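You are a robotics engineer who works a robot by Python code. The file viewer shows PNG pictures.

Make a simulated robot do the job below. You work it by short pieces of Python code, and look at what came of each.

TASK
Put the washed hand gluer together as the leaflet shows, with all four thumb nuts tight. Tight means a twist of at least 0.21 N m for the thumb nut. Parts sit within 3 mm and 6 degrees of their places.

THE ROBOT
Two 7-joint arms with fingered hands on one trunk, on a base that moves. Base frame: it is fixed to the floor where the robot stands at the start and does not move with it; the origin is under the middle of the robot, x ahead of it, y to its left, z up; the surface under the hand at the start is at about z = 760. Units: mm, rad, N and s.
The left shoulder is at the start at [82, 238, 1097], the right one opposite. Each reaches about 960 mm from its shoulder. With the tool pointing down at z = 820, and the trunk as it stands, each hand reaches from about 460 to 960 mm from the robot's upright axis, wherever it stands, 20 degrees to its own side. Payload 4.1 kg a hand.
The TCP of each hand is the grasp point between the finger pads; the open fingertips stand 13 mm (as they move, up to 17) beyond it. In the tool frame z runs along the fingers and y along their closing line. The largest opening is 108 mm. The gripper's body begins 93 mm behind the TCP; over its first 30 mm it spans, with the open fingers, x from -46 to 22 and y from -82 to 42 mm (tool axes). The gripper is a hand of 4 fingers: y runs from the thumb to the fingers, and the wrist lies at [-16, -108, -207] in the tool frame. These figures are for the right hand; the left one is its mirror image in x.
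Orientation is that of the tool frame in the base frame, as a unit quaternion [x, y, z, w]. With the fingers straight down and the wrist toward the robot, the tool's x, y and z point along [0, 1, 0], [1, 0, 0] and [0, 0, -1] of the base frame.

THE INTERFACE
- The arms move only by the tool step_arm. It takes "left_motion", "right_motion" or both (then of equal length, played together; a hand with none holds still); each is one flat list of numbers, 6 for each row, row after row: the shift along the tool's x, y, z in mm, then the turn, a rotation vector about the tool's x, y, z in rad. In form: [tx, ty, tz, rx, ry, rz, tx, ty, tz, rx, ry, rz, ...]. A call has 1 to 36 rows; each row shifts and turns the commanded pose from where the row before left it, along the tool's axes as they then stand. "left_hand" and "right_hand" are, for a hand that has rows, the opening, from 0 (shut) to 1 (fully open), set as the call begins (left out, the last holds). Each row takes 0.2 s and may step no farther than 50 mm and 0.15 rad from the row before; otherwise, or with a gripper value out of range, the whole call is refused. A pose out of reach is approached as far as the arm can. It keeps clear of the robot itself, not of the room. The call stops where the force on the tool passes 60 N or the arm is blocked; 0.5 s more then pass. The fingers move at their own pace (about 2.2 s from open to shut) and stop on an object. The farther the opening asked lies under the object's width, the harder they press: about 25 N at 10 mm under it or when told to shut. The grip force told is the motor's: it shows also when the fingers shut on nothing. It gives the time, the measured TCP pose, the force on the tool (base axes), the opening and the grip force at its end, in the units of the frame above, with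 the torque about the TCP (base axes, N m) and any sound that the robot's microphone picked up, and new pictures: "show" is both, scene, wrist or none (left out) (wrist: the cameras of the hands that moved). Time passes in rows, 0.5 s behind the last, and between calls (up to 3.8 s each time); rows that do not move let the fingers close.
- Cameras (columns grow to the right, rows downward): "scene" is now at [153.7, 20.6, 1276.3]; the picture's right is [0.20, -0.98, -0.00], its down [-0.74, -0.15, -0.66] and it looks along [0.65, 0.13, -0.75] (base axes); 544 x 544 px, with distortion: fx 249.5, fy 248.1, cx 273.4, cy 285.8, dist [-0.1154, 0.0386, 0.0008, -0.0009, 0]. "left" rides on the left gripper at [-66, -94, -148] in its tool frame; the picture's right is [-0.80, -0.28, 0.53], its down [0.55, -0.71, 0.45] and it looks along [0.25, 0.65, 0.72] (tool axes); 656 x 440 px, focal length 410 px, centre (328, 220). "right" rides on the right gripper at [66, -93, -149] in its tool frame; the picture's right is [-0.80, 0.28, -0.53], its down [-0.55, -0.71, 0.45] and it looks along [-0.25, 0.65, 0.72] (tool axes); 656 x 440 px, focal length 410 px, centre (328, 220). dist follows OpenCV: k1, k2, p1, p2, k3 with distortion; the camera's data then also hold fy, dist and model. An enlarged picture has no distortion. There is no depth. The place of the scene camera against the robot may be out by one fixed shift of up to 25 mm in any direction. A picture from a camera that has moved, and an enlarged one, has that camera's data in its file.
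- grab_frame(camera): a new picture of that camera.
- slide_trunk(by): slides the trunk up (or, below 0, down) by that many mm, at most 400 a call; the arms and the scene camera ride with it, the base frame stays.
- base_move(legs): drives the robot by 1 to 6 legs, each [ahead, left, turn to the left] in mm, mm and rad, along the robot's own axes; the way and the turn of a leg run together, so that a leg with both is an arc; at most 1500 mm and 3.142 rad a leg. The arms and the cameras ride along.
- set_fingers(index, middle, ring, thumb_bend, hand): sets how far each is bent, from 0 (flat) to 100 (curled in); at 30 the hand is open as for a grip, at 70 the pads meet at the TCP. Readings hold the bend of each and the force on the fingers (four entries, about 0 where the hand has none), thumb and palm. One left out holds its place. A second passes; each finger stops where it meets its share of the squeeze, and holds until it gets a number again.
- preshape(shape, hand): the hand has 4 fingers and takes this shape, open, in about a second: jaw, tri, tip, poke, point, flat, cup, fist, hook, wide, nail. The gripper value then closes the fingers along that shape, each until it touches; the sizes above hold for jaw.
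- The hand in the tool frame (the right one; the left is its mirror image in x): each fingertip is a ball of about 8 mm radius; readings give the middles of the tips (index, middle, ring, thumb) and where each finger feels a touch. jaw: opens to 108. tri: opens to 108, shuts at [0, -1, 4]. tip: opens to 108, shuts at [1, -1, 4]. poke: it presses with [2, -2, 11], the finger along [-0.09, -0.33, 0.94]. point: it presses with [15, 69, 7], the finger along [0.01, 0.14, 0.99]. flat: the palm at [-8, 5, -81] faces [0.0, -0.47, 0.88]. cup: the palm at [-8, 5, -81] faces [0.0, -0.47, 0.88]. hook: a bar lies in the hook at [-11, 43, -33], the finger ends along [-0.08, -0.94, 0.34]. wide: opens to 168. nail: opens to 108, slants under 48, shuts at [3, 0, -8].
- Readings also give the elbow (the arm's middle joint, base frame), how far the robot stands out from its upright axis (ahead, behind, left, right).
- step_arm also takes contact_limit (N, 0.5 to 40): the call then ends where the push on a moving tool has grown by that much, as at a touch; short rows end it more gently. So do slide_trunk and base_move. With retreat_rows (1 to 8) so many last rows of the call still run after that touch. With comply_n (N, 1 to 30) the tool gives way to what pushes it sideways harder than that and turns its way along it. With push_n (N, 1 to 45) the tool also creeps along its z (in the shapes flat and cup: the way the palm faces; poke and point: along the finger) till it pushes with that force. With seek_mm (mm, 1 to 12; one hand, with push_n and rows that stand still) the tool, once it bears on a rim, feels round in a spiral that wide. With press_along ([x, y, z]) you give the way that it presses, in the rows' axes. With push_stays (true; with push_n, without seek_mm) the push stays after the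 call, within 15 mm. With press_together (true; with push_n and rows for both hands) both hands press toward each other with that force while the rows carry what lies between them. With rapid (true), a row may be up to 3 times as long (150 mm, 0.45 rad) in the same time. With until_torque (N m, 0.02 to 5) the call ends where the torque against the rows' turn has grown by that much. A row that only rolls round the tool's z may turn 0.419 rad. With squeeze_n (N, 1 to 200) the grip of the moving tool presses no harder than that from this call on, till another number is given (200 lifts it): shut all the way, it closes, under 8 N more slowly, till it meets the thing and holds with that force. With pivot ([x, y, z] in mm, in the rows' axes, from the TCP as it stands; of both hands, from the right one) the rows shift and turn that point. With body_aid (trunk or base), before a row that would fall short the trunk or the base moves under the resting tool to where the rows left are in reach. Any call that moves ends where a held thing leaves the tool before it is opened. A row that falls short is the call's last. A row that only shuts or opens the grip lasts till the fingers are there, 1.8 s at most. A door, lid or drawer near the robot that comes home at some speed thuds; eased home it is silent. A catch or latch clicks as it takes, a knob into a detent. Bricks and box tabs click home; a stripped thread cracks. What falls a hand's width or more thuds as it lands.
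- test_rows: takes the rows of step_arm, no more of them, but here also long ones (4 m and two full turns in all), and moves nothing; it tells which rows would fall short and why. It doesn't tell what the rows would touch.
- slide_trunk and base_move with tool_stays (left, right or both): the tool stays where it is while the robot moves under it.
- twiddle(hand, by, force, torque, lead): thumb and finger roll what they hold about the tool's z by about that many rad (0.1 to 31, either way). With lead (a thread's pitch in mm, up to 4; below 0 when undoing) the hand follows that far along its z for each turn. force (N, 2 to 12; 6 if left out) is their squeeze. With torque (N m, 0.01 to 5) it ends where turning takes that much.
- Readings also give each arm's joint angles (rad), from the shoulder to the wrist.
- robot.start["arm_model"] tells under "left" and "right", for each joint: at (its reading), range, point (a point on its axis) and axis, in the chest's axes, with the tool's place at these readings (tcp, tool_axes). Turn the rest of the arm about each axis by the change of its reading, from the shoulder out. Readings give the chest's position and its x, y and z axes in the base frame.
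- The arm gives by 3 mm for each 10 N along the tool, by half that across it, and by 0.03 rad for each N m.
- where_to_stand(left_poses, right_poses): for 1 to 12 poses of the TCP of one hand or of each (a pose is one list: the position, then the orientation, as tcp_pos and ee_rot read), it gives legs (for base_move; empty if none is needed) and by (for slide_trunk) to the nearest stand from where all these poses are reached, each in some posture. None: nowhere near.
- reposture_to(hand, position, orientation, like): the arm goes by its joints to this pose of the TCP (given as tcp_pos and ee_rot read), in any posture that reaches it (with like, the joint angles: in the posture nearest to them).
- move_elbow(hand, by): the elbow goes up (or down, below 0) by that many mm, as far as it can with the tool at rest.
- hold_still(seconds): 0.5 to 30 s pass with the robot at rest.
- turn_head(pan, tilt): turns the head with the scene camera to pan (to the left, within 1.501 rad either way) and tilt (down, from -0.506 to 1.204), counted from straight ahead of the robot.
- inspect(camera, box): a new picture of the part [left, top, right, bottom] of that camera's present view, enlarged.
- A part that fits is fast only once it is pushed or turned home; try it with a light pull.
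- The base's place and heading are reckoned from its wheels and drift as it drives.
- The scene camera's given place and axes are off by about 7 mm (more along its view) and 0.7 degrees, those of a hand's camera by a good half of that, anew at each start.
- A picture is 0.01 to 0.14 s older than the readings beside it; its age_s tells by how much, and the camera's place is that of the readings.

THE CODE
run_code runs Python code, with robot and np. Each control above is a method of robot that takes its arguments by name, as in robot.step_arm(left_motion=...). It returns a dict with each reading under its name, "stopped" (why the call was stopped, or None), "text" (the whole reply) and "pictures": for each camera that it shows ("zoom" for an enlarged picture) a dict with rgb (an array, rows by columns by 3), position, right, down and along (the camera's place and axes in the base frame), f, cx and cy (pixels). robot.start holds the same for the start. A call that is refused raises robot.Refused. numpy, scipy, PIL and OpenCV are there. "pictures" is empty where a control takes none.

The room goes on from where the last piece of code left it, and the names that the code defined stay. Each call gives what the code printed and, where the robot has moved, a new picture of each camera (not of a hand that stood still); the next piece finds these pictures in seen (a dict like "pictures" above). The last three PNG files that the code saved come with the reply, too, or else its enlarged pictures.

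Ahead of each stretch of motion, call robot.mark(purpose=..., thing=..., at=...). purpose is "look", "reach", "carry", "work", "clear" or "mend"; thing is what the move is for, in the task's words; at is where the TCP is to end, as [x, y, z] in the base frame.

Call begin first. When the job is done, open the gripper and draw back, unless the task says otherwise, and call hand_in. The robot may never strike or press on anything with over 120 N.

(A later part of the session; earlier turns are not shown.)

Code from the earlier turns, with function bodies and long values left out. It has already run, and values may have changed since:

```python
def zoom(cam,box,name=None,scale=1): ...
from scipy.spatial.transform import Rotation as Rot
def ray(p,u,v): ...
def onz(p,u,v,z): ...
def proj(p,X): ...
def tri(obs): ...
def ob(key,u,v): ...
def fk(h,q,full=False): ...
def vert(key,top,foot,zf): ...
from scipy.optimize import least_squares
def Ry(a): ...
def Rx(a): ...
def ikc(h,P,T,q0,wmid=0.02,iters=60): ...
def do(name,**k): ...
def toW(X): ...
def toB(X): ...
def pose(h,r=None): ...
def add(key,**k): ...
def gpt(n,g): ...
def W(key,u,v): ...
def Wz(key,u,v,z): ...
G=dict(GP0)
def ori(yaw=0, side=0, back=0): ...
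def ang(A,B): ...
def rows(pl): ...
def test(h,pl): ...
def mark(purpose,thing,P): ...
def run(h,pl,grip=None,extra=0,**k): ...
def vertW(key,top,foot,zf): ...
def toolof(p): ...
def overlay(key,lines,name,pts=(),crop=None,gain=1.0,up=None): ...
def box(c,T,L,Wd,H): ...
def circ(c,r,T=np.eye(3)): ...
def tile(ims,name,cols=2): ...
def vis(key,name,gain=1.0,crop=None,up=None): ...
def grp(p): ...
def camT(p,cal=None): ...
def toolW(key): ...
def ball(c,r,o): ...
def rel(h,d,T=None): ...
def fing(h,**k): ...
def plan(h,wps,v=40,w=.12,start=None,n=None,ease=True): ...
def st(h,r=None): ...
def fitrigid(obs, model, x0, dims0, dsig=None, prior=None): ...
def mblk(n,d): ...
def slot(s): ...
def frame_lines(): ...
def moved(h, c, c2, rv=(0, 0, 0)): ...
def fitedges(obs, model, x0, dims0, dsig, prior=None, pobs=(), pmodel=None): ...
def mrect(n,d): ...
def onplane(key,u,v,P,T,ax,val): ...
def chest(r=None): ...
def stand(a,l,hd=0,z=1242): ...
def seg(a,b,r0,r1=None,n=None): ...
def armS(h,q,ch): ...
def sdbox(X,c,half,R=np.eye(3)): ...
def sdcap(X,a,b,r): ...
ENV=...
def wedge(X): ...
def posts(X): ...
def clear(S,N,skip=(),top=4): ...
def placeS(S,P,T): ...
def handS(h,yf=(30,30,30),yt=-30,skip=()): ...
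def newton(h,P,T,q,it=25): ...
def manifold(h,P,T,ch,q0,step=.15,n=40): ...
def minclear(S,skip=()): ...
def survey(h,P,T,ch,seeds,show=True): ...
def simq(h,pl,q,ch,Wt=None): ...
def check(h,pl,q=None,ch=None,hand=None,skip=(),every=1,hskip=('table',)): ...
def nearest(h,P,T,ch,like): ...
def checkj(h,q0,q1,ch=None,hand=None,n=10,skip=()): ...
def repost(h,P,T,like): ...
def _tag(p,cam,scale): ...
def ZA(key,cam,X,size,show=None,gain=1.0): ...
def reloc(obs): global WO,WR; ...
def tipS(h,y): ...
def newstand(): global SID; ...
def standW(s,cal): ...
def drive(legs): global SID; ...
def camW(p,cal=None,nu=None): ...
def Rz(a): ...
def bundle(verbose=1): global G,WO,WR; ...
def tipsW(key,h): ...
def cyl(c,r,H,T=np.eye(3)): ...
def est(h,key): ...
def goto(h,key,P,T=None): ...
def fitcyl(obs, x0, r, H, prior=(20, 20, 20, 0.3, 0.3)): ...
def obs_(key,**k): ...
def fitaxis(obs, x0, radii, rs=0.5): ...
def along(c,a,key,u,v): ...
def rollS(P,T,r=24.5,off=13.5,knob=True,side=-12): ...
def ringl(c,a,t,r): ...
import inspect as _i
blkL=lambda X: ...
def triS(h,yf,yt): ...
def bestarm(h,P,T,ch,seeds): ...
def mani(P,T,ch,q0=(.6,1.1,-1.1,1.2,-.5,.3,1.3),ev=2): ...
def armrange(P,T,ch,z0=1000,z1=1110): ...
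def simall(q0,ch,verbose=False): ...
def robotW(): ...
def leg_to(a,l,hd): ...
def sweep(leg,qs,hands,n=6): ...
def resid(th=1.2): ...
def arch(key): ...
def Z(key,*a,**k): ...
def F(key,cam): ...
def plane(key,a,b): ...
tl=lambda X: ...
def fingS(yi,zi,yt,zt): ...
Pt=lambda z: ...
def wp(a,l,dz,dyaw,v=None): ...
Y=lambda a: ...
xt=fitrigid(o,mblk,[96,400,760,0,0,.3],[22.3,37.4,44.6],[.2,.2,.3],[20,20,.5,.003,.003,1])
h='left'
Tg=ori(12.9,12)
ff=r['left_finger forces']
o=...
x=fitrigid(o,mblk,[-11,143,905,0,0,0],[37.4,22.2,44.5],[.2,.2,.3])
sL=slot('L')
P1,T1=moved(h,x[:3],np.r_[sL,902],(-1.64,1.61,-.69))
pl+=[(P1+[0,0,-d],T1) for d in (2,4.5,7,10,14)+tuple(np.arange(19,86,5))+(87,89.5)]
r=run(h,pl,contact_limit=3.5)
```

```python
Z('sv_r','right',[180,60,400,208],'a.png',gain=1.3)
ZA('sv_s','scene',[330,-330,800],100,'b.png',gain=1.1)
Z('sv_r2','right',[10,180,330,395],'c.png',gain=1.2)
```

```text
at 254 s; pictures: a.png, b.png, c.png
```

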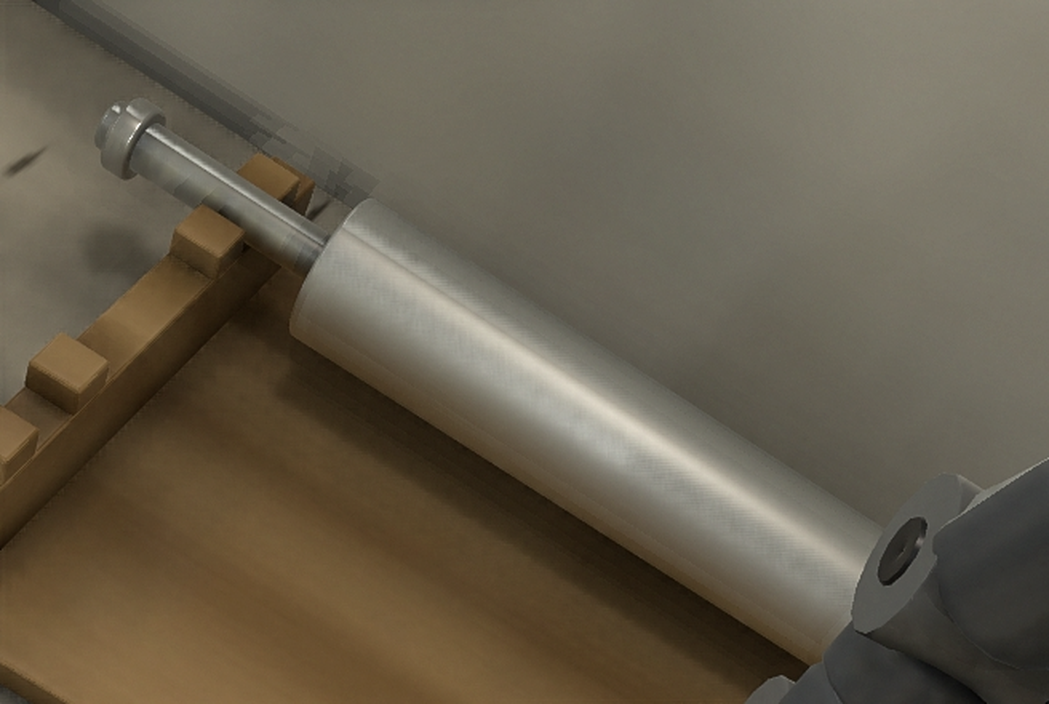

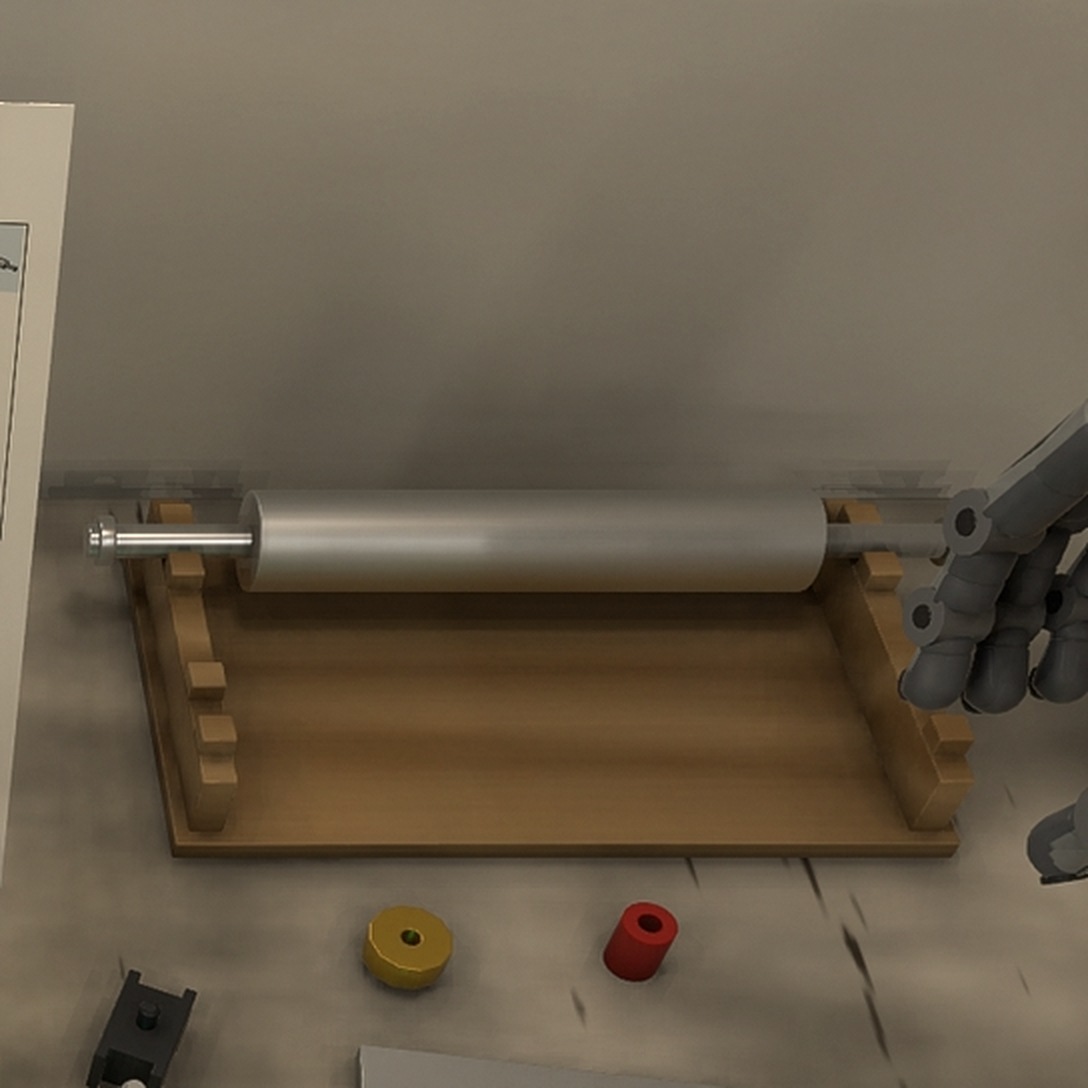

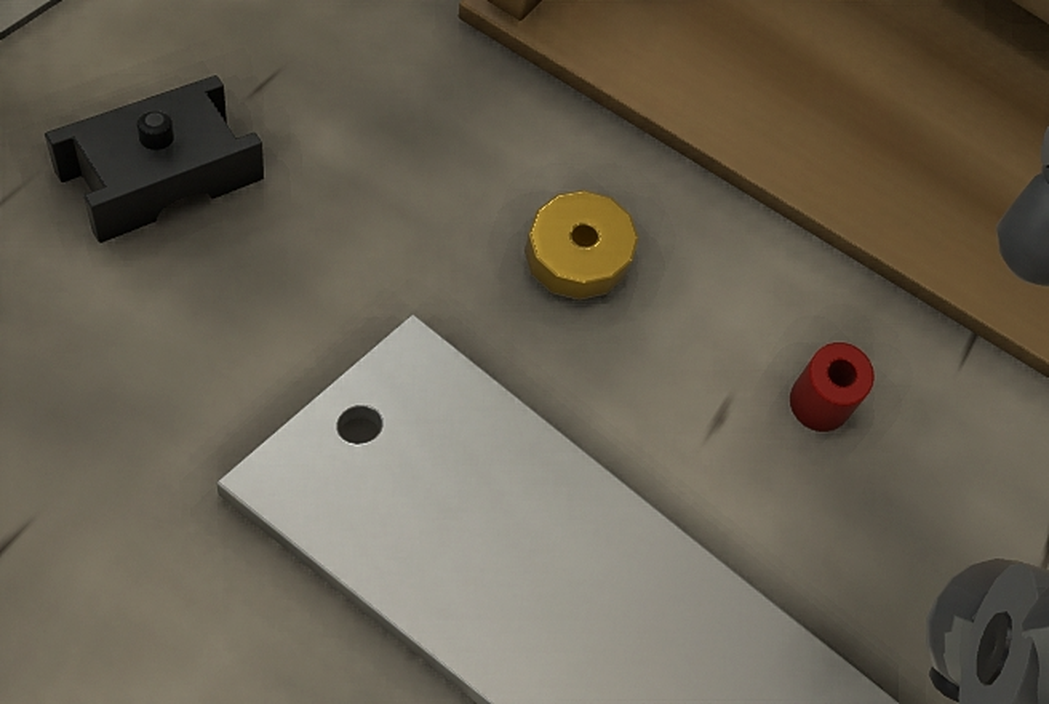

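```python
add('sv_s',nut1=(411,937),red2n=(650,922),blackR=(148,1007));add('sv_r2',nut1=(585,235),red2n=(843,373),blackR=(154,122),p1a=(360,424));bundle(0)
cs,as_=fitaxis([('sv_s',0,[(270,490),(800,491),(260,591),(800,591)]),('sv_s',1,[(130,524),(130,557),(900,523),(900,557)]),('sv_r',0,[(375,200),(880,527),(295,338),(815,663)]),('sv_r',1,[(165,124),(135,170)])],[341,-332,798],[18,6])
def endt(c,a,r,key,u,v):
    p,d=ray(*W(key,u,v));e=p-c;ep=e-a*(e@a);dp=d-a*(d@a);A_,B_,C_=dp@dp,2*ep@dp,ep@ep-r*r;s=(-B_-np.sqrt(max(B_*B_-4*A_*C_,0)))/(2*A_);return (e+d*s)@a
tL=endt(cs,as_,18,'sv_s',261,540);tR=endt(cs,as_,18,'sv_s',827,540);print(tL,tR,endt(cs,as_,18,'sv_r',318,262))
cs=cs+as_*(tL+tR)/2;print(cs)
h='right';yawS=np.degrees(-as_[0]);Tg=ori(yawS,-8,10);Pg=cs-Tg@[-3.5,0,-1]
pl=plan(h,[(Pg+[-70,0,85],Tg),(Pg+[-8,0,38],Tg,20),(Pg,Tg,10)],v=40)
ENV['silver']=lambda X:sdcap(X,cs+as_*85,cs-as_*85,18);Q=check(h,pl,hand=handS(h,(36,36,36),-36),every=2);del ENV['silver']
Ti=ori(np.degrees(G['gyaw']),-8,0);Pi=np.array([G['gx'],G['gy'],935])-Ti@[-3.5,0,-1]
pl2=plan(h,[(Pg+[-3,0,30],Tg,15),((260,-325,880),ori(yawS,-8,6)),((140,-270,935),ori(0,-8,0)),((85,-130,950),ori(0,-8,-3)),((55,-25,950),ori(0,-8,-3)),(Pi+[8,0,8],Ti,20),(Pi,Ti,10)],v=30,start=(Pg,Tg))
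Q2=check(h,pl2,q=Q[-1],every=2);test(h,pl+pl2[1:]);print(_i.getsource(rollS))
```

```text
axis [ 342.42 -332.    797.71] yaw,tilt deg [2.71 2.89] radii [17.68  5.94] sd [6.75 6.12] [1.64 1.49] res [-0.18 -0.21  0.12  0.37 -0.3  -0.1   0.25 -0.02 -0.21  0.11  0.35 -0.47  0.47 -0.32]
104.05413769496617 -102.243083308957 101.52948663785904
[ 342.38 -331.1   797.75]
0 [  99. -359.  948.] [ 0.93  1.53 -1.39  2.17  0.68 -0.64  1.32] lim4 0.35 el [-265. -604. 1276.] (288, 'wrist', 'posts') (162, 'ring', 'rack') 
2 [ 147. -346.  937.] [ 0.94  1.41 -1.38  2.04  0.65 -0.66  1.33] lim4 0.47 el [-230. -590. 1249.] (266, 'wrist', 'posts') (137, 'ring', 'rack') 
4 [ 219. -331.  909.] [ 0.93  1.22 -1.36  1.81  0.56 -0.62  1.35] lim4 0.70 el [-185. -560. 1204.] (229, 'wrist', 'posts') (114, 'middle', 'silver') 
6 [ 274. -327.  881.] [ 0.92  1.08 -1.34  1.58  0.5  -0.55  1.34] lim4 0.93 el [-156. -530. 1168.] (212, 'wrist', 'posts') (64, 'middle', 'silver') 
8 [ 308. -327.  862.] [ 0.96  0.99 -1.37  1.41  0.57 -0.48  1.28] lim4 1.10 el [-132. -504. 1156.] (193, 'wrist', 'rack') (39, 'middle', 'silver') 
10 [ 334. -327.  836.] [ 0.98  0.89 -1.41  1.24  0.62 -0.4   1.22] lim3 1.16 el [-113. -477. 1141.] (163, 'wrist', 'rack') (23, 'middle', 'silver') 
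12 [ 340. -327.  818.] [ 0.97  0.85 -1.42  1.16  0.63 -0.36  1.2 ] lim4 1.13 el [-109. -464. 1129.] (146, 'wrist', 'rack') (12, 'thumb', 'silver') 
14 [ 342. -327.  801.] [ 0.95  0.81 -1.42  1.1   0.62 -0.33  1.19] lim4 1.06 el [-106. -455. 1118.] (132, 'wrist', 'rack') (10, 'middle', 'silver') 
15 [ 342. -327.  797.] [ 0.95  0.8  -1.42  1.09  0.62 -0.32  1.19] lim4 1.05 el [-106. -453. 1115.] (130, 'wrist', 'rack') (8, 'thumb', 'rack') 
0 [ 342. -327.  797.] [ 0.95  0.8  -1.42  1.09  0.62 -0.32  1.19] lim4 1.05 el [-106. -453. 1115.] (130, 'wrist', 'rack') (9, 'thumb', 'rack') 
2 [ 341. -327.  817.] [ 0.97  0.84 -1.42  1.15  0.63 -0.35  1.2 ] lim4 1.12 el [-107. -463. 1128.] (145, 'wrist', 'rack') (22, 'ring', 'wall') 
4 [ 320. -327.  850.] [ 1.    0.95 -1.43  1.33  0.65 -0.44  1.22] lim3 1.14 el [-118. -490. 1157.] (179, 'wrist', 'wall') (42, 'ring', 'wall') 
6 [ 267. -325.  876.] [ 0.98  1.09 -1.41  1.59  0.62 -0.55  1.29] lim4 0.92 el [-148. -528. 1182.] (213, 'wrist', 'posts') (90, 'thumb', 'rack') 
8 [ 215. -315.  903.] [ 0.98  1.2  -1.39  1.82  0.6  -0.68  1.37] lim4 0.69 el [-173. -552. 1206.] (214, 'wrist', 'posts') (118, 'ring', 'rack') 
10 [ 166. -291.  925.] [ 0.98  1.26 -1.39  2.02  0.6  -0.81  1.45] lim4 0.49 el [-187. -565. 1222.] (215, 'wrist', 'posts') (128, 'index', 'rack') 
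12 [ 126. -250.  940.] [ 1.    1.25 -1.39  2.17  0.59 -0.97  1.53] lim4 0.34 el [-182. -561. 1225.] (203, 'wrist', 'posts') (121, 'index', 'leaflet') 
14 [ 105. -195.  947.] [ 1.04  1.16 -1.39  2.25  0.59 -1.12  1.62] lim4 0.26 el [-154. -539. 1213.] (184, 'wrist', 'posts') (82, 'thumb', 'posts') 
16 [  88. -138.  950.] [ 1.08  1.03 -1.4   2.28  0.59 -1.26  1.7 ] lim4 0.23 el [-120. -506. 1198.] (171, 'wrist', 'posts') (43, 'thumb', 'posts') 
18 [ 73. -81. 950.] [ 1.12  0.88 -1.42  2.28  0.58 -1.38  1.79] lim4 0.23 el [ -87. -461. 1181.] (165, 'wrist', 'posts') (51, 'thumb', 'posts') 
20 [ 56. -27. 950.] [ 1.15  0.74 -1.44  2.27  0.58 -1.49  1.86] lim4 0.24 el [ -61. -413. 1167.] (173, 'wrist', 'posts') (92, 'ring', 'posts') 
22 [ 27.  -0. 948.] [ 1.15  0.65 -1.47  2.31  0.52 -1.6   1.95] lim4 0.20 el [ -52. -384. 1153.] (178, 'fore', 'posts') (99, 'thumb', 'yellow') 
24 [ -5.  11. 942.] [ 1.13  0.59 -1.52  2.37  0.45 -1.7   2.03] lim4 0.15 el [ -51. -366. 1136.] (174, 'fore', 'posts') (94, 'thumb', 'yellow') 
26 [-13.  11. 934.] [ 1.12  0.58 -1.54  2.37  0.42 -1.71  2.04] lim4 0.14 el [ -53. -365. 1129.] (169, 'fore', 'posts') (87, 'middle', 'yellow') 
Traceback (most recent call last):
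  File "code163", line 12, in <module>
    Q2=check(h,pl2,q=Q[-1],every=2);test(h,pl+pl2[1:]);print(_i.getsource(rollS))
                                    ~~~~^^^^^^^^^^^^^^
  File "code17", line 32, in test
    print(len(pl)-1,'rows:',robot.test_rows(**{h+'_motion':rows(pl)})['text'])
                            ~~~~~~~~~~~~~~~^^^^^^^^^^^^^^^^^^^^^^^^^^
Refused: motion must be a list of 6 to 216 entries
at 254 s; pictures: none, as the robot has not moved
```

```python
def fitlevel(obs,z,x0,radii):
    RR=[(ray(*W(k,u,v)),i) for k,i,uv in obs for u,v in uv]
    def res(x):
        c=np.array([x[0],x0[1],z]);a=np.array([x[1],1,0]);a/=np.linalg.norm(a)
        return [abs((c-p)@np.cross(d,a))/np.linalg.norm(np.cross(d,a))-radii[i] for (p,d),i in RR]
    s=least_squares(res,[x0[0],0]);a=np.array([s.x[1],1,0]);print(s.x[0],np.degrees(-s.x[1]),s.fun);return np.array([s.x[0],x0[1],z]),a/np.linalg.norm(a)
cs,as_=fitlevel([('sv_s',0,[(270,490),(800,491),(260,591),(800,591)]),('sv_s',1,[(130,524),(130,557),(900,523),(900,557)]),('sv_r',0,[(375,200),(880,527),(295,338),(815,663)]),('sv_r',1,[(165,124),(135,170)])],798.5,[341,-332],[17.8,6])
tL=endt(cs,as_,17.8,'sv_s',261,540);tR=endt(cs,as_,17.8,'sv_s',827,540);print(tL,tR,endt(cs,as_,17.8,'sv_r',318,262))
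cs=cs+as_*(tL+tR)/2;yawS=np.degrees(-as_[0]);print(cs,yawS)
Tg=ori(yawS,-8,8);Pg=cs-Tg@[-3.5,0,0]
plR=plan('right',[(Pg+[-70,0,85],Tg),(Pg+[-6,0,42],Tg,20)],v=40)
p,T=pose('left');plL=plan('left',[(p+[0,0,45],T,20),(p+[0,12,100],T,30),((10,245,975),ori(-62,14)),((25,310,985),ori(-30,18))],v=45,w=.14)
Q=check('left',plL,hand=handS('left',(28,28,28),-28),every=3);print(len(plL),len(plR))
```

```text
341.56512055821975 -0.46911315544179416 [-0.21 -0.5   0.13  0.08 -0.32 -0.08  0.12 -0.16 -0.07 -0.19  0.46 -0.72  0.57 -0.29]
100.71031932792258 -99.2028196719892 101.2896368791624
[ 341.57 -331.25  798.5 ] -0.46909743242995394
0 [-11. 146. 855.] [ 1.07  1.08 -1.44  2.02  1.91 -0.75 -0.68] lim4 0.50 el [-131.  507. 1205.] (138, 'wrist', 'posts') (10, 'index', 'posts') 
3 [-11. 146. 899.] [ 1.13  1.13 -1.4   2.07  1.96 -0.79 -0.64] lim4 0.44 el [-135.  514. 1231.] (172, 'wrist', 'posts') (10, 'index', 'posts') 
6 [ -9. 173. 962.] [ 1.19  1.28 -1.35  2.16  2.03 -0.8  -0.54] lim4 0.35 el [-165.  541. 1276.] (230, 'wrist', 'leaflet') (32, 'ring', 'posts') 
9 [ 10. 247. 975.] [ 1.17  1.49 -1.4   2.21  1.93 -0.64 -0.27] lim4 0.30 el [-230.  576. 1308.] (275, 'wrist', 'leaflet') (85, 'index', 'posts') 
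12 [ 22. 296. 984.] [ 1.15  1.64 -1.47  2.26  1.71 -0.47  0.15] lim4 0.26 el [-279.  592. 1328.] (281, 'wrist', 'pages') (136, 'index', 'posts') 
14 [ 25. 310. 985.] [ 1.13  1.68 -1.5   2.28  1.53 -0.41  0.4 ] lim4 0.23 el [-294.  595. 1332.] (284, 'wrist', 'pages') (152, 'index', 'posts') 
15 12
at 254 s; pictures: none, as the robot has not moved
```

```python
def run2(pL,pR,gL=None,gR=None,**k):
    n=max(len(pL),len(pR));pL=pL+[pL[-1]]*(n-len(pL));pR=pR+[pR[-1]]*(n-len(pR))
    if gL is not None:k['left_hand']=float(gL)
    if gR is not None:k['right_hand']=float(gR)
    r=do('step_arm',left_motion=rows(pL),right_motion=rows(pR),**k)
    for hh,pl in(('left',pL),('right',pR)):
        st(hh,r);p,T=pose(hh);print('   err',p-pl[-1][0],'rot deg',np.degrees(Rot.from_matrix(T@pl[-1][1].T).as_rotvec()))
    odd=[l for l in r['text'].split('\n') if not(l.startswith(('left_','right_','t:','trunk travel','robot x','stands out','chest ','head pan','left joints','right joints')))]
    if odd:print('   ',odd)
    return r
plR=plan('right',[(Pg+[-70,0,85],Tg),(Pg+[-6,0,42],Tg,20)],v=40,n=17)
mark('reach','steel roller',Pg)
r=run2([pose('left')]*3+plL,plR,.38,.6)
Z('sv_r3','right',[0,60,520,409],'a.png',gain=1.3)
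ZA('sv_s3','scene',[330,-330,800],100,'b.png',gain=1.1)
ZA('sv_s4','scene',[-12,8,830],150,'c.png')
```

```text
left t 258.2 P [ 25.95 310.69 985.3 ] F [0.87 0.71 0.1 ] M [-0.04 -0.02 -0.01] w 39.9 grip 0.0 ff [0.0, 0.0, 0.0, 0.1, 0.0, 0.0]
   q [1.052, 1.676, -1.419, 2.278, 1.536, -0.422, 0.391] elbow [-296.56  598.44 1327.  ] chest z 1251.8
   err [0.95 0.69 0.3 ] rot deg [-0.32  0.26  0.05]
right t 258.2 P [ 334.31 -325.8   845.1 ] F [-0.63  0.06  0.5 ] M [ 0.   -0.02  0.02] w 63.0 grip 0.0 ff [0.0, 0.0, 0.0, 0.1, 0.0, 0.0]
   q [0.993, 0.892, -1.391, 1.253, 0.677, -0.468, 1.208] elbow [-111.27 -474.1  1144.5 ] chest z 1251.8
   err [-1.29  1.98  4.11] rot deg [0.39 0.14 0.24]
at 258 s; pictures: scene, right, left, a.png, b.png, c.png
```

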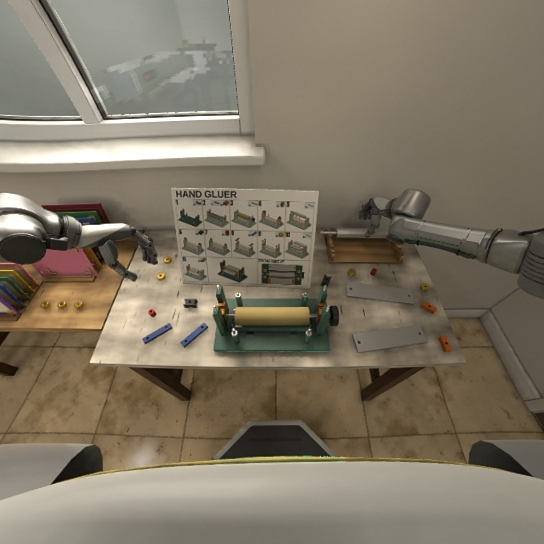

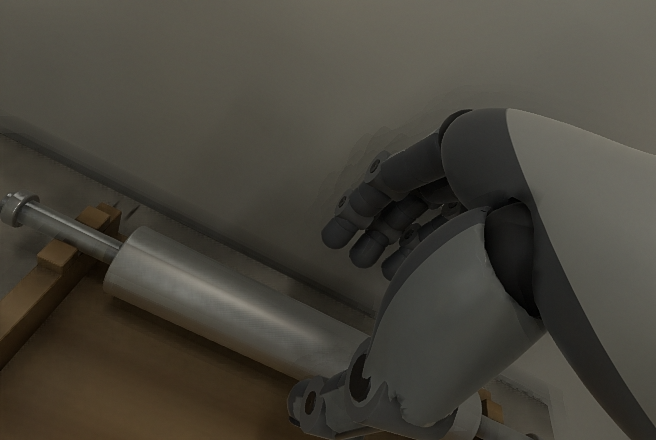

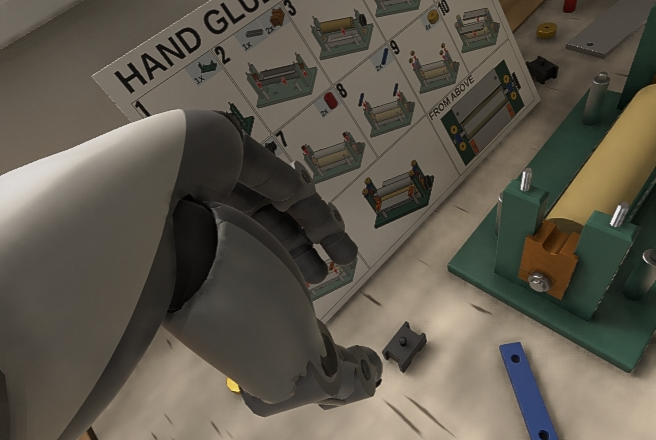

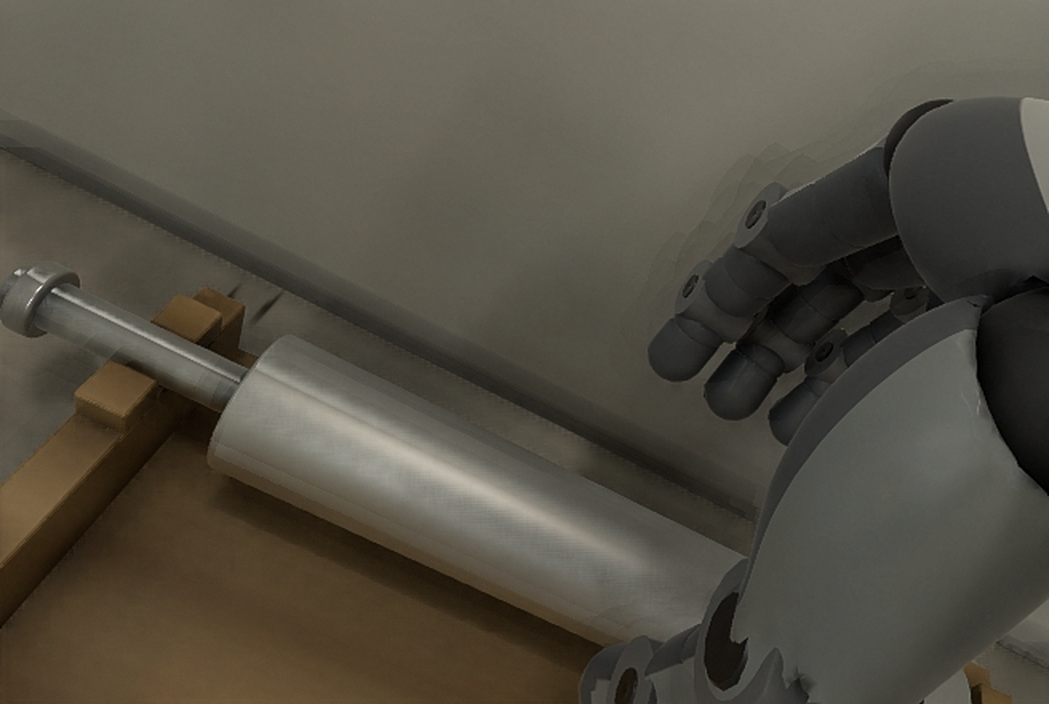

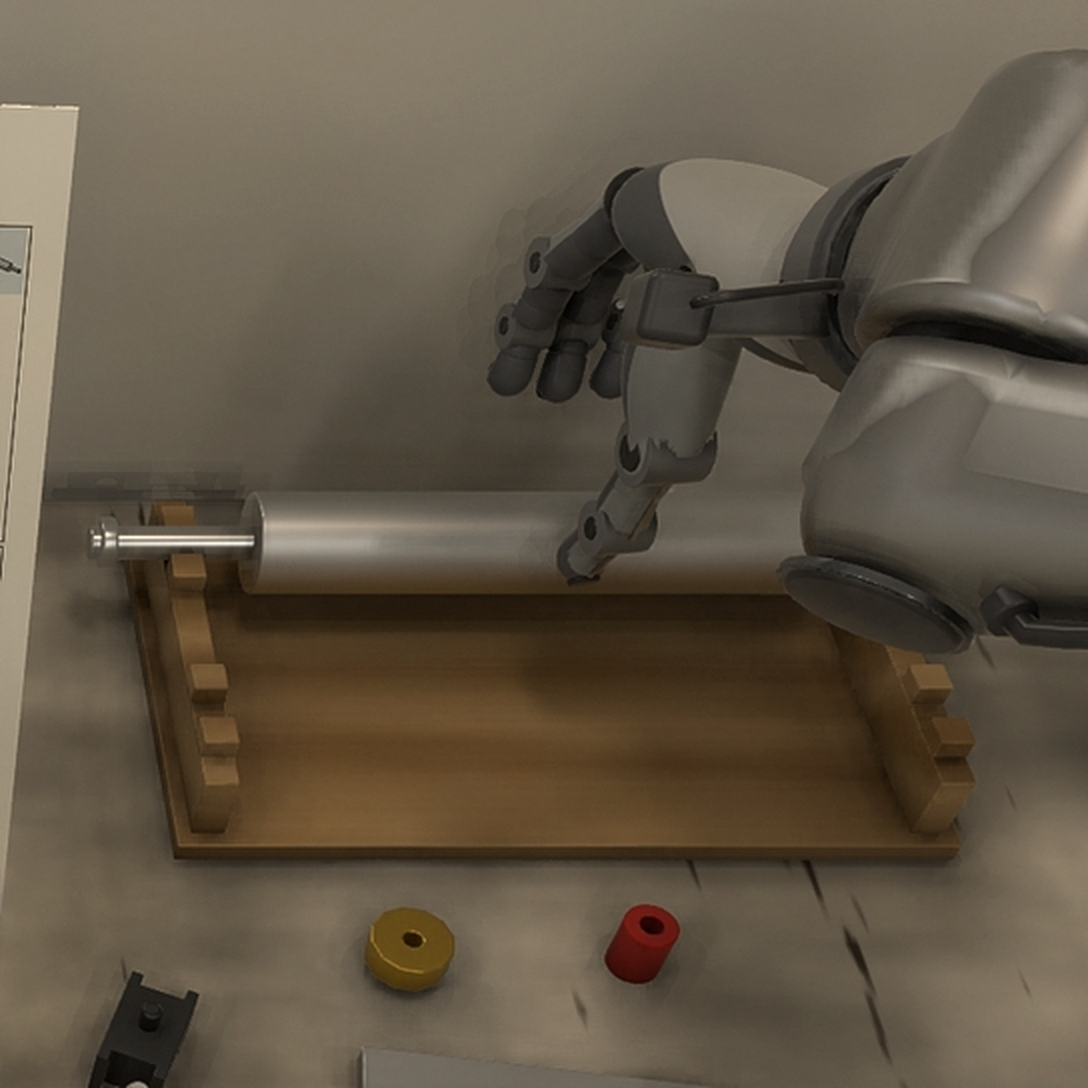

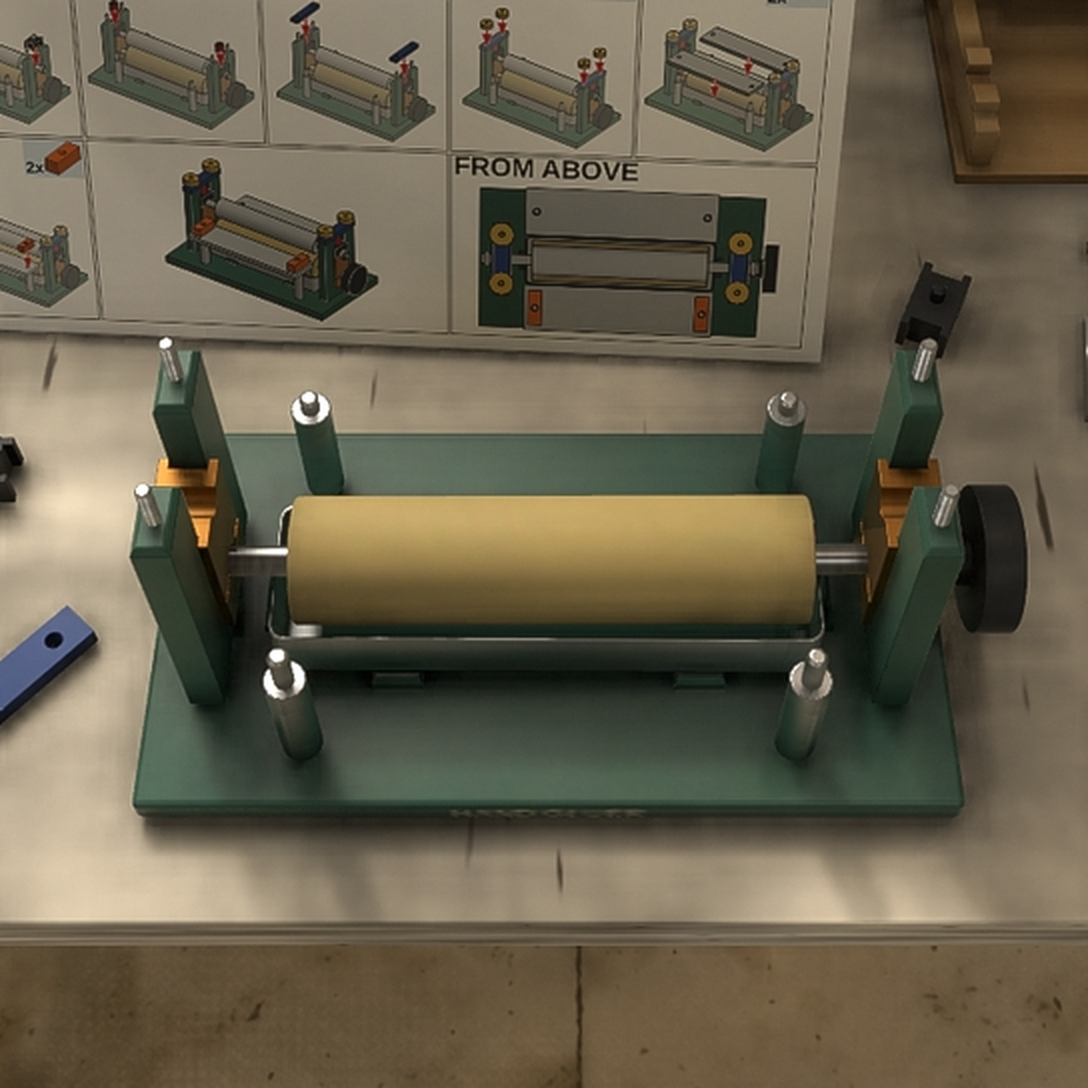

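```python
add('sv_s4',stud_LB=(165,343),stud_LF=(142,490),stud_RB=(929,345),stud_RF=(950,490),pin_LB=(308,398),pin_RB=(788,398),pin_LF=(277,654),pin_RF=(817,655));add('sv_s3',nut1=(414,939),red2n=(652,925),blackR=(151,1009));bundle(0)
h='right';oo=[('sv_s3',0,[(272,492),(780,493),(262,593),(760,594)]),('sv_r3',0,[(295,336),(745,557),(215,470),(595,648)]),('sv_r3',1,[(80,289),(40,330)])]
c2,a2=fitaxis(oo,[341,-332,798],[17.8,6],.2);cs2,_=fitlevel(oo,798.5,[341,-332],[17.8,6]);print(endt(cs,as_,17.8,'sv_r3',238,395),toolW('sv_r3')[0],pose(h)[0])
Pg2=goto(h,'sv_r3',cs-Tg@[-3.5,0,0])[0];print(Pg2)
r=run(h,plan(h,[(Pg2+[-1,0,18],Tg,14),(Pg2,Tg,8)],v=14))
Z('sv_r4','right',[0,100,500,436],'a.png',gain=1.3);print(tipsW('sv_r4',h))
```

```text
axis [ 341.37 -332.    798.6 ] yaw,tilt deg [-1.09 -0.46] radii [18.06  6.09] sd [0.59 0.66] [0.34 0.39] res [-0.42 -0.39 -0.11 -0.21  0.5   0.66  0.    0.56  0.04  0.16]
341.51837368309924 -0.7078860114854068 [-0.34 -0.01  0.31 -0.03  0.74  0.84  0.14  0.92  0.21  0.09]
99.84574059170534 [ 334.78 -327.06  844.8 ] [ 334.24 -325.86  845.1 ]
[ 341.33 -327.18  799.14]
right t 259.8 P [ 343.77 -328.08  797.7 ] F [ 0.05 -0.13 -1.  ] M [-0.03  0.   -0.01] w 63.0 grip 0.1 ff [0.1, 0.1, 0.1, 0.1, 0.1, 0.1]
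   q [0.953, 0.805, -1.379, 1.108, 0.649, -0.41, 1.185] elbow [-107.16 -453.44 1107.8 ] chest z 1241.7
   err [ 2.44 -0.9  -1.44] rot deg [-0.34 -0.31 -0.42]
    ["right joints allow a turn about the tool's z of: [1.396, -0.175]"]
[array([ 382.92, -322.53,  799.75]), array([ 382.55, -340.96,  797.32]), array([ 383.05, -359.41,  798.58]), array([ 303.96, -333.07,  787.55])]
at 260 s; pictures: scene, right, a.png
```

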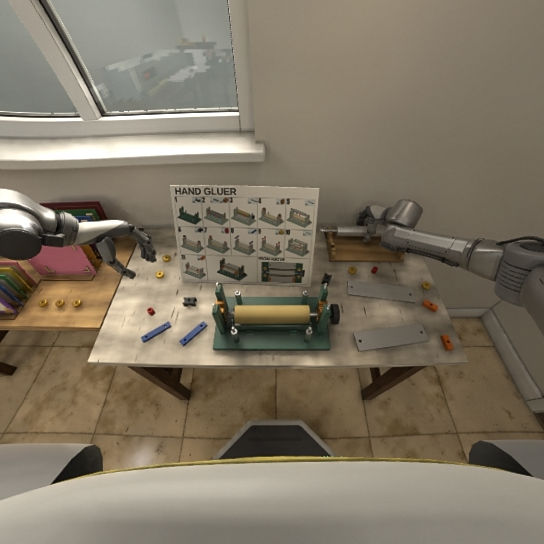

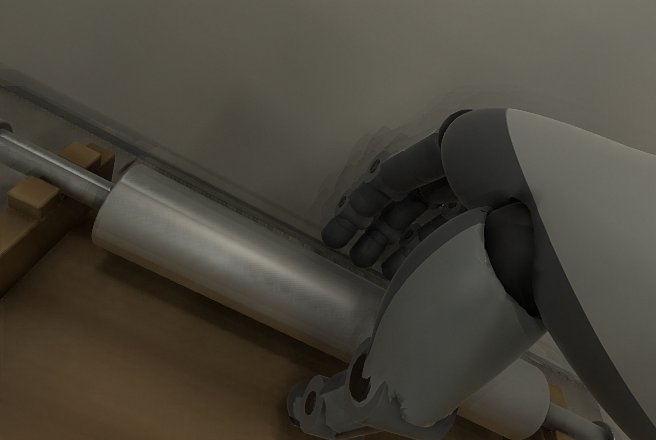

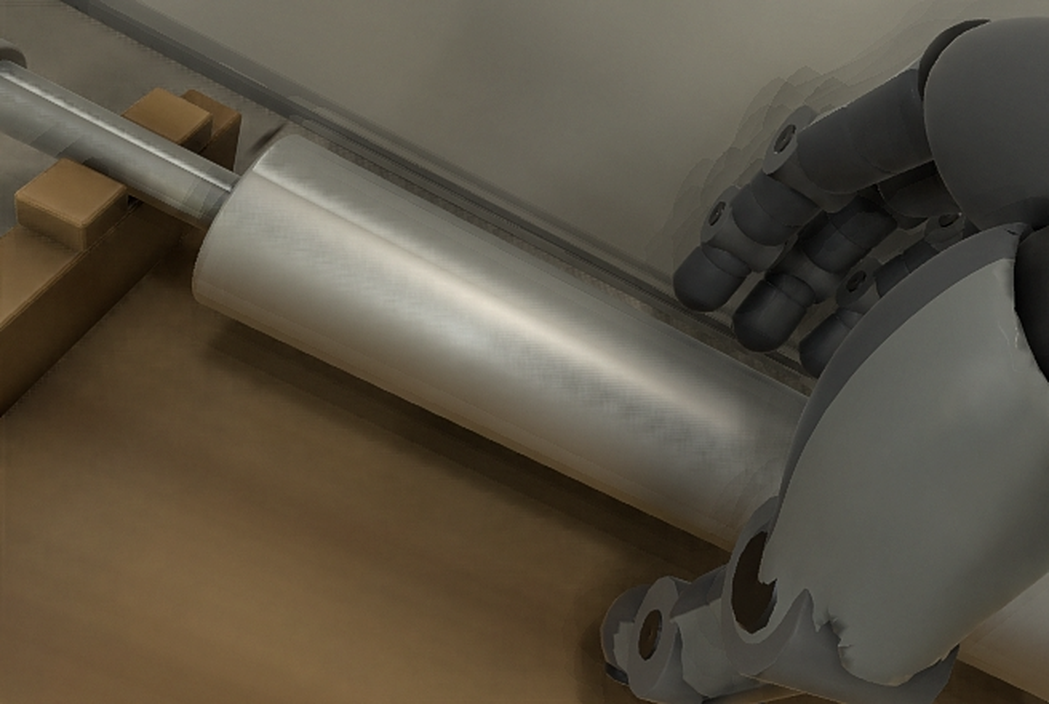

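```python
r=run(h,[pose(h)],grip=0,extra=1,squeeze_n=40)
p,T=pose(h)
mark('carry','steel roller',(G['gx'],G['gy'],860))
r=run(h,plan(h,[(p+[-1,0,24],T)],v=8),extra=1)
print(r['right_fingertips'])
Z('sv_r5','right',[0,100,500,436],'a.png',gain=1.3)
ZA('sv_s5','scene',[330,-330,800],100,'b.png',gain=1.1)
```

```text
right t 261.9 P [ 343.02 -329.27  795.8 ] F [-1.84  0.06  0.4 ] M [ 0.01 -0.03  0.03] w 28.0 grip 25.4 ff [11.2, 5.9, 3.6, 0.0, 22.2, 0.1]
   q [0.953, 0.805, -1.379, 1.108, 0.648, -0.408, 1.185] elbow [-105.31 -451.76 1108.6 ] chest z 1241.6
   right_touch [[8.2, 15.3, 1.9], [-9.2, 13.5, 2.1], [-27.3, 14.9, -2.6], [-0.7, -18.6, 0.5]]
   err [-0.76 -1.19 -1.9 ] rot deg [-0.01 -0.01  0.16]
    ["right joints allow a turn about the tool's z of: [1.396, -0.175]"]
right t 263.6 P [ 340.21 -327.24  818.8 ] F [-0.53 -0.2  -7.8 ] M [ 0.02 -0.03 -0.01] w 23.5 grip 25.3 ff [12.7, 6.9, 3.4, 0.0, 23.3, 0.0]
   q [0.97, 0.852, -1.367, 1.19, 0.654, -0.457, 1.192] elbow [-108.37 -463.65 1125.6 ] chest z 1242.6
   right_touch [[8.0, 14.6, 1.8], [-10.2, 14.2, 2.2], [-27.9, 13.8, -2.1], [-0.8, -19.9, 0.4]]
   err [-1.81  2.04 -1.  ] rot deg [ 0.11  0.07 -0.15]
    ["right joints allow a turn about the tool's z of: [1.571, -0.349]"]
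[[8.0, 19.6, 4.3], [-10.2, 19.1, 4.1], [-28.3, 19.2, 1.3], [-1.5, -24.0, 2.6]]
at 264 s; pictures: scene, right, a.png, b.png
```

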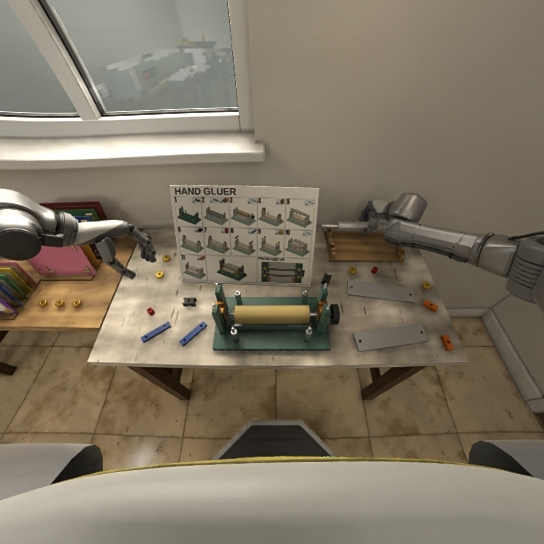

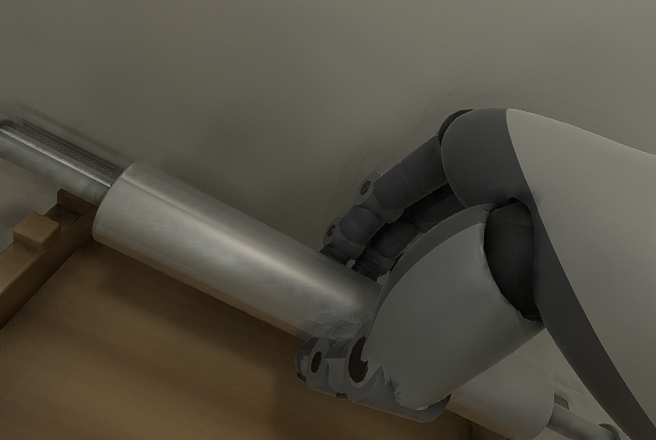

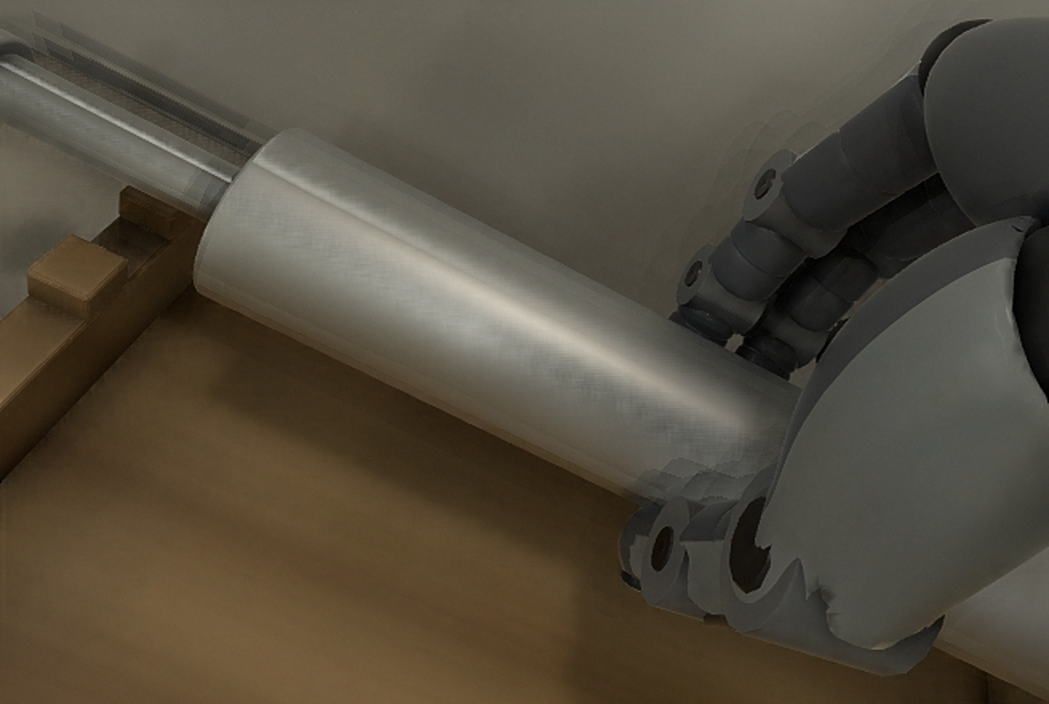

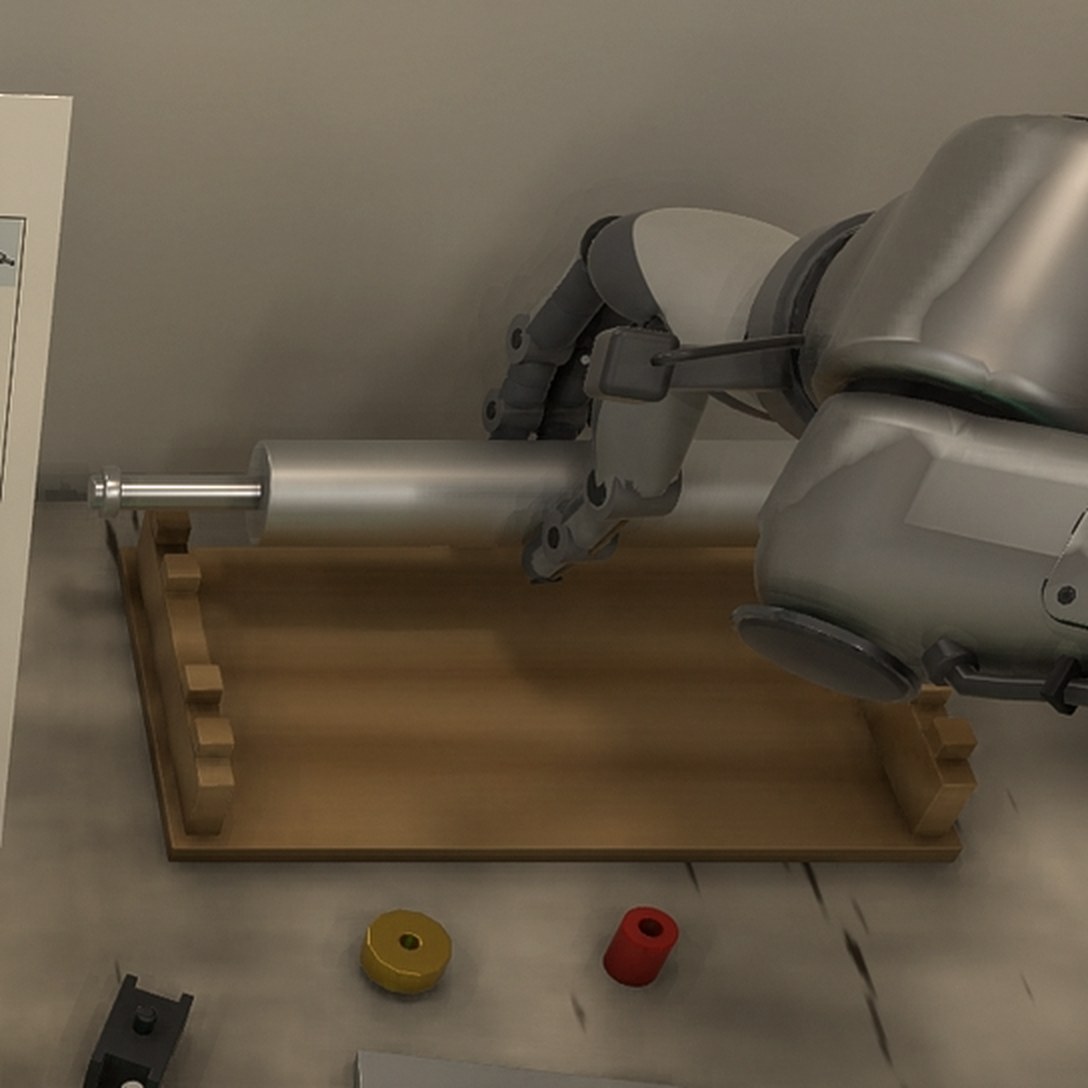

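```python
p,T=pose(h);tS=np.array([-3.5,-2.3,-2.0])
Ti=ori(np.degrees(G['gyaw']),-8,0);Pi=np.array([G['gx'],G['gy'],932])-Ti@tS
pl2=plan(h,[(p+[-25,1,28],T,20),((250,-322,885),ori(yawS,-8,5)),((140,-272,935),ori(0,-8,0)),((85,-130,950),ori(0,-8,-3)),((55,-25,950),ori(0,-8,-3)),(Pi+[8,0,10],Ti,20),(Pi,Ti,10)],v=32)
def rS():
    S,N=handS('right',(20,20,20),-24);ax=Ti.T@np.array([0,1.,0]);ex=seg(tS-ax*85,tS+ax*85,18)+seg(tS-ax*152,tS+ax*152,9);return np.r_[S,ex],N+['roller']*len(ex)
Q2=check(h,pl2,every=3,hand=rS());test(h,pl2)
```

```text
0 [ 340. -327.  819.] [ 0.97  0.85 -1.37  1.19  0.65 -0.46  1.19] lim4 1.16 el [-107. -465. 1123.] (154, 'wrist', 'rack') (-1, 'roller', 'rack') 
3 [ 308. -326.  852.] [ 0.96  0.97 -1.34  1.41  0.61 -0.56  1.26] lim4 1.10 el [-128. -500. 1145.] (189, 'wrist', 'wall') (27, 'roller', 'rack') 
6 [ 227. -318.  896.] [ 0.95  1.17 -1.33  1.78  0.63 -0.72  1.33] lim4 0.73 el [-169. -548. 1187.] (211, 'wrist', 'posts') (43, 'roller', 'leaflet') 
9 [ 149. -280.  932.] [ 0.96  1.28 -1.32  2.09  0.64 -0.89  1.44] lim4 0.42 el [-193. -568. 1215.] (216, 'wrist', 'posts') (52, 'roller', 'leaflet') 
12 [ 106. -200.  946.] [ 1.01  1.17 -1.33  2.26  0.62 -1.13  1.57] lim4 0.26 el [-160. -545. 1203.] (188, 'wrist', 'posts') (72, 'roller', 'posts') 
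15 [  79. -110.  950.] [ 1.08  0.97 -1.36  2.3   0.61 -1.35  1.71] lim4 0.21 el [-106. -488. 1177.] (169, 'wrist', 'posts') (43, 'thumb', 'posts') 
18 [ 55. -25. 950.] [ 1.14  0.74 -1.39  2.28  0.59 -1.52  1.84] lim4 0.23 el [ -62. -414. 1155.] (174, 'wrist', 'posts') (34, 'roller', 'posts') 
21 [  8.   9. 944.] [ 1.13  0.62 -1.46  2.35  0.49 -1.68  1.97] lim4 0.16 el [ -52. -374. 1131.] (172, 'fore', 'posts') (21, 'roller', 'posts') 
24 [-10.  12. 931.] [ 1.1   0.59 -1.51  2.38  0.42 -1.72  2.01] lim4 0.14 el [ -55. -368. 1116.] (163, 'fore', 'posts') (22, 'roller', 'posts') 
24 rows: every row is in reach
right fingertips at the last pose, as now bent (base frame): [[573.0, 121.0, 929.0], [581.0, 105.0, 927.0], [588.0, 88.0, 927.0], [538.0, 94.0, 929.0]]
at 264 s; pictures: scene
```

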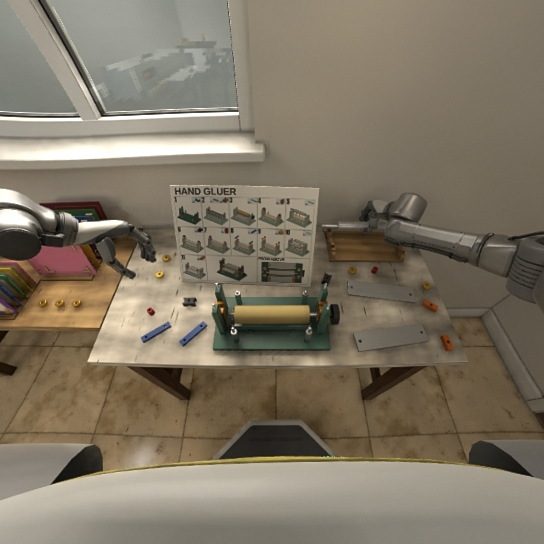

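```python
pl2=plan(h,[(p+[-25,1,28],T,20),((250,-322,885),ori(yawS,-8,5)),((140,-272,935),ori(0,-8,0)),((85,-130,950),ori(0,-8,-3)),((55,-25,950),ori(0,-8,-3)),(Pi+[8,0,12],Ti,20),(Pi+[0,0,-4],Ti,12)],v=32)
r=run(h,pl2)
p,T=pose(h);print(p+T@tS)
Z('sv_l6','left',[470,100,656,320]);overlay('sv_l6',ringl(p+T@tS,np.array([0.009,1,0]),147,9)+ringl(p+T@tS,np.array([0.009,1,0]),100,18),'a.png',gain=1.2)
ZA('sv_s6','scene',[-12,8,880],160,'b.png')
```

```text
right t 269.6 P [-10.48   9.67 928.1 ] F [ 0.08 -0.8  -7.6 ] M [0.01 0.01 0.02] w 22.8 grip 24.7 ff [13.0, 5.9, 4.0, 0.0, 22.3, 0.0]
   q [1.093, 0.597, -1.524, 2.372, 0.405, -1.709, 2.007] elbow [ -58.03 -370.07 1114.1 ] chest z 1242.8
   right_touch [[8.8, 15.0, 1.9], [-9.0, 14.0, 1.6], [-26.9, 14.7, -1.7], [-1.0, -18.7, 0.0]]
   err [-0.1  -1.86  1.59] rot deg [-0.11  0.06  0.32]
    ["right joints allow a turn about the tool's z of: [0.873, -4.363]"]
[-12.79   5.93 929.6 ]
at 270 s; pictures: scene, right, a.png, b.png
```

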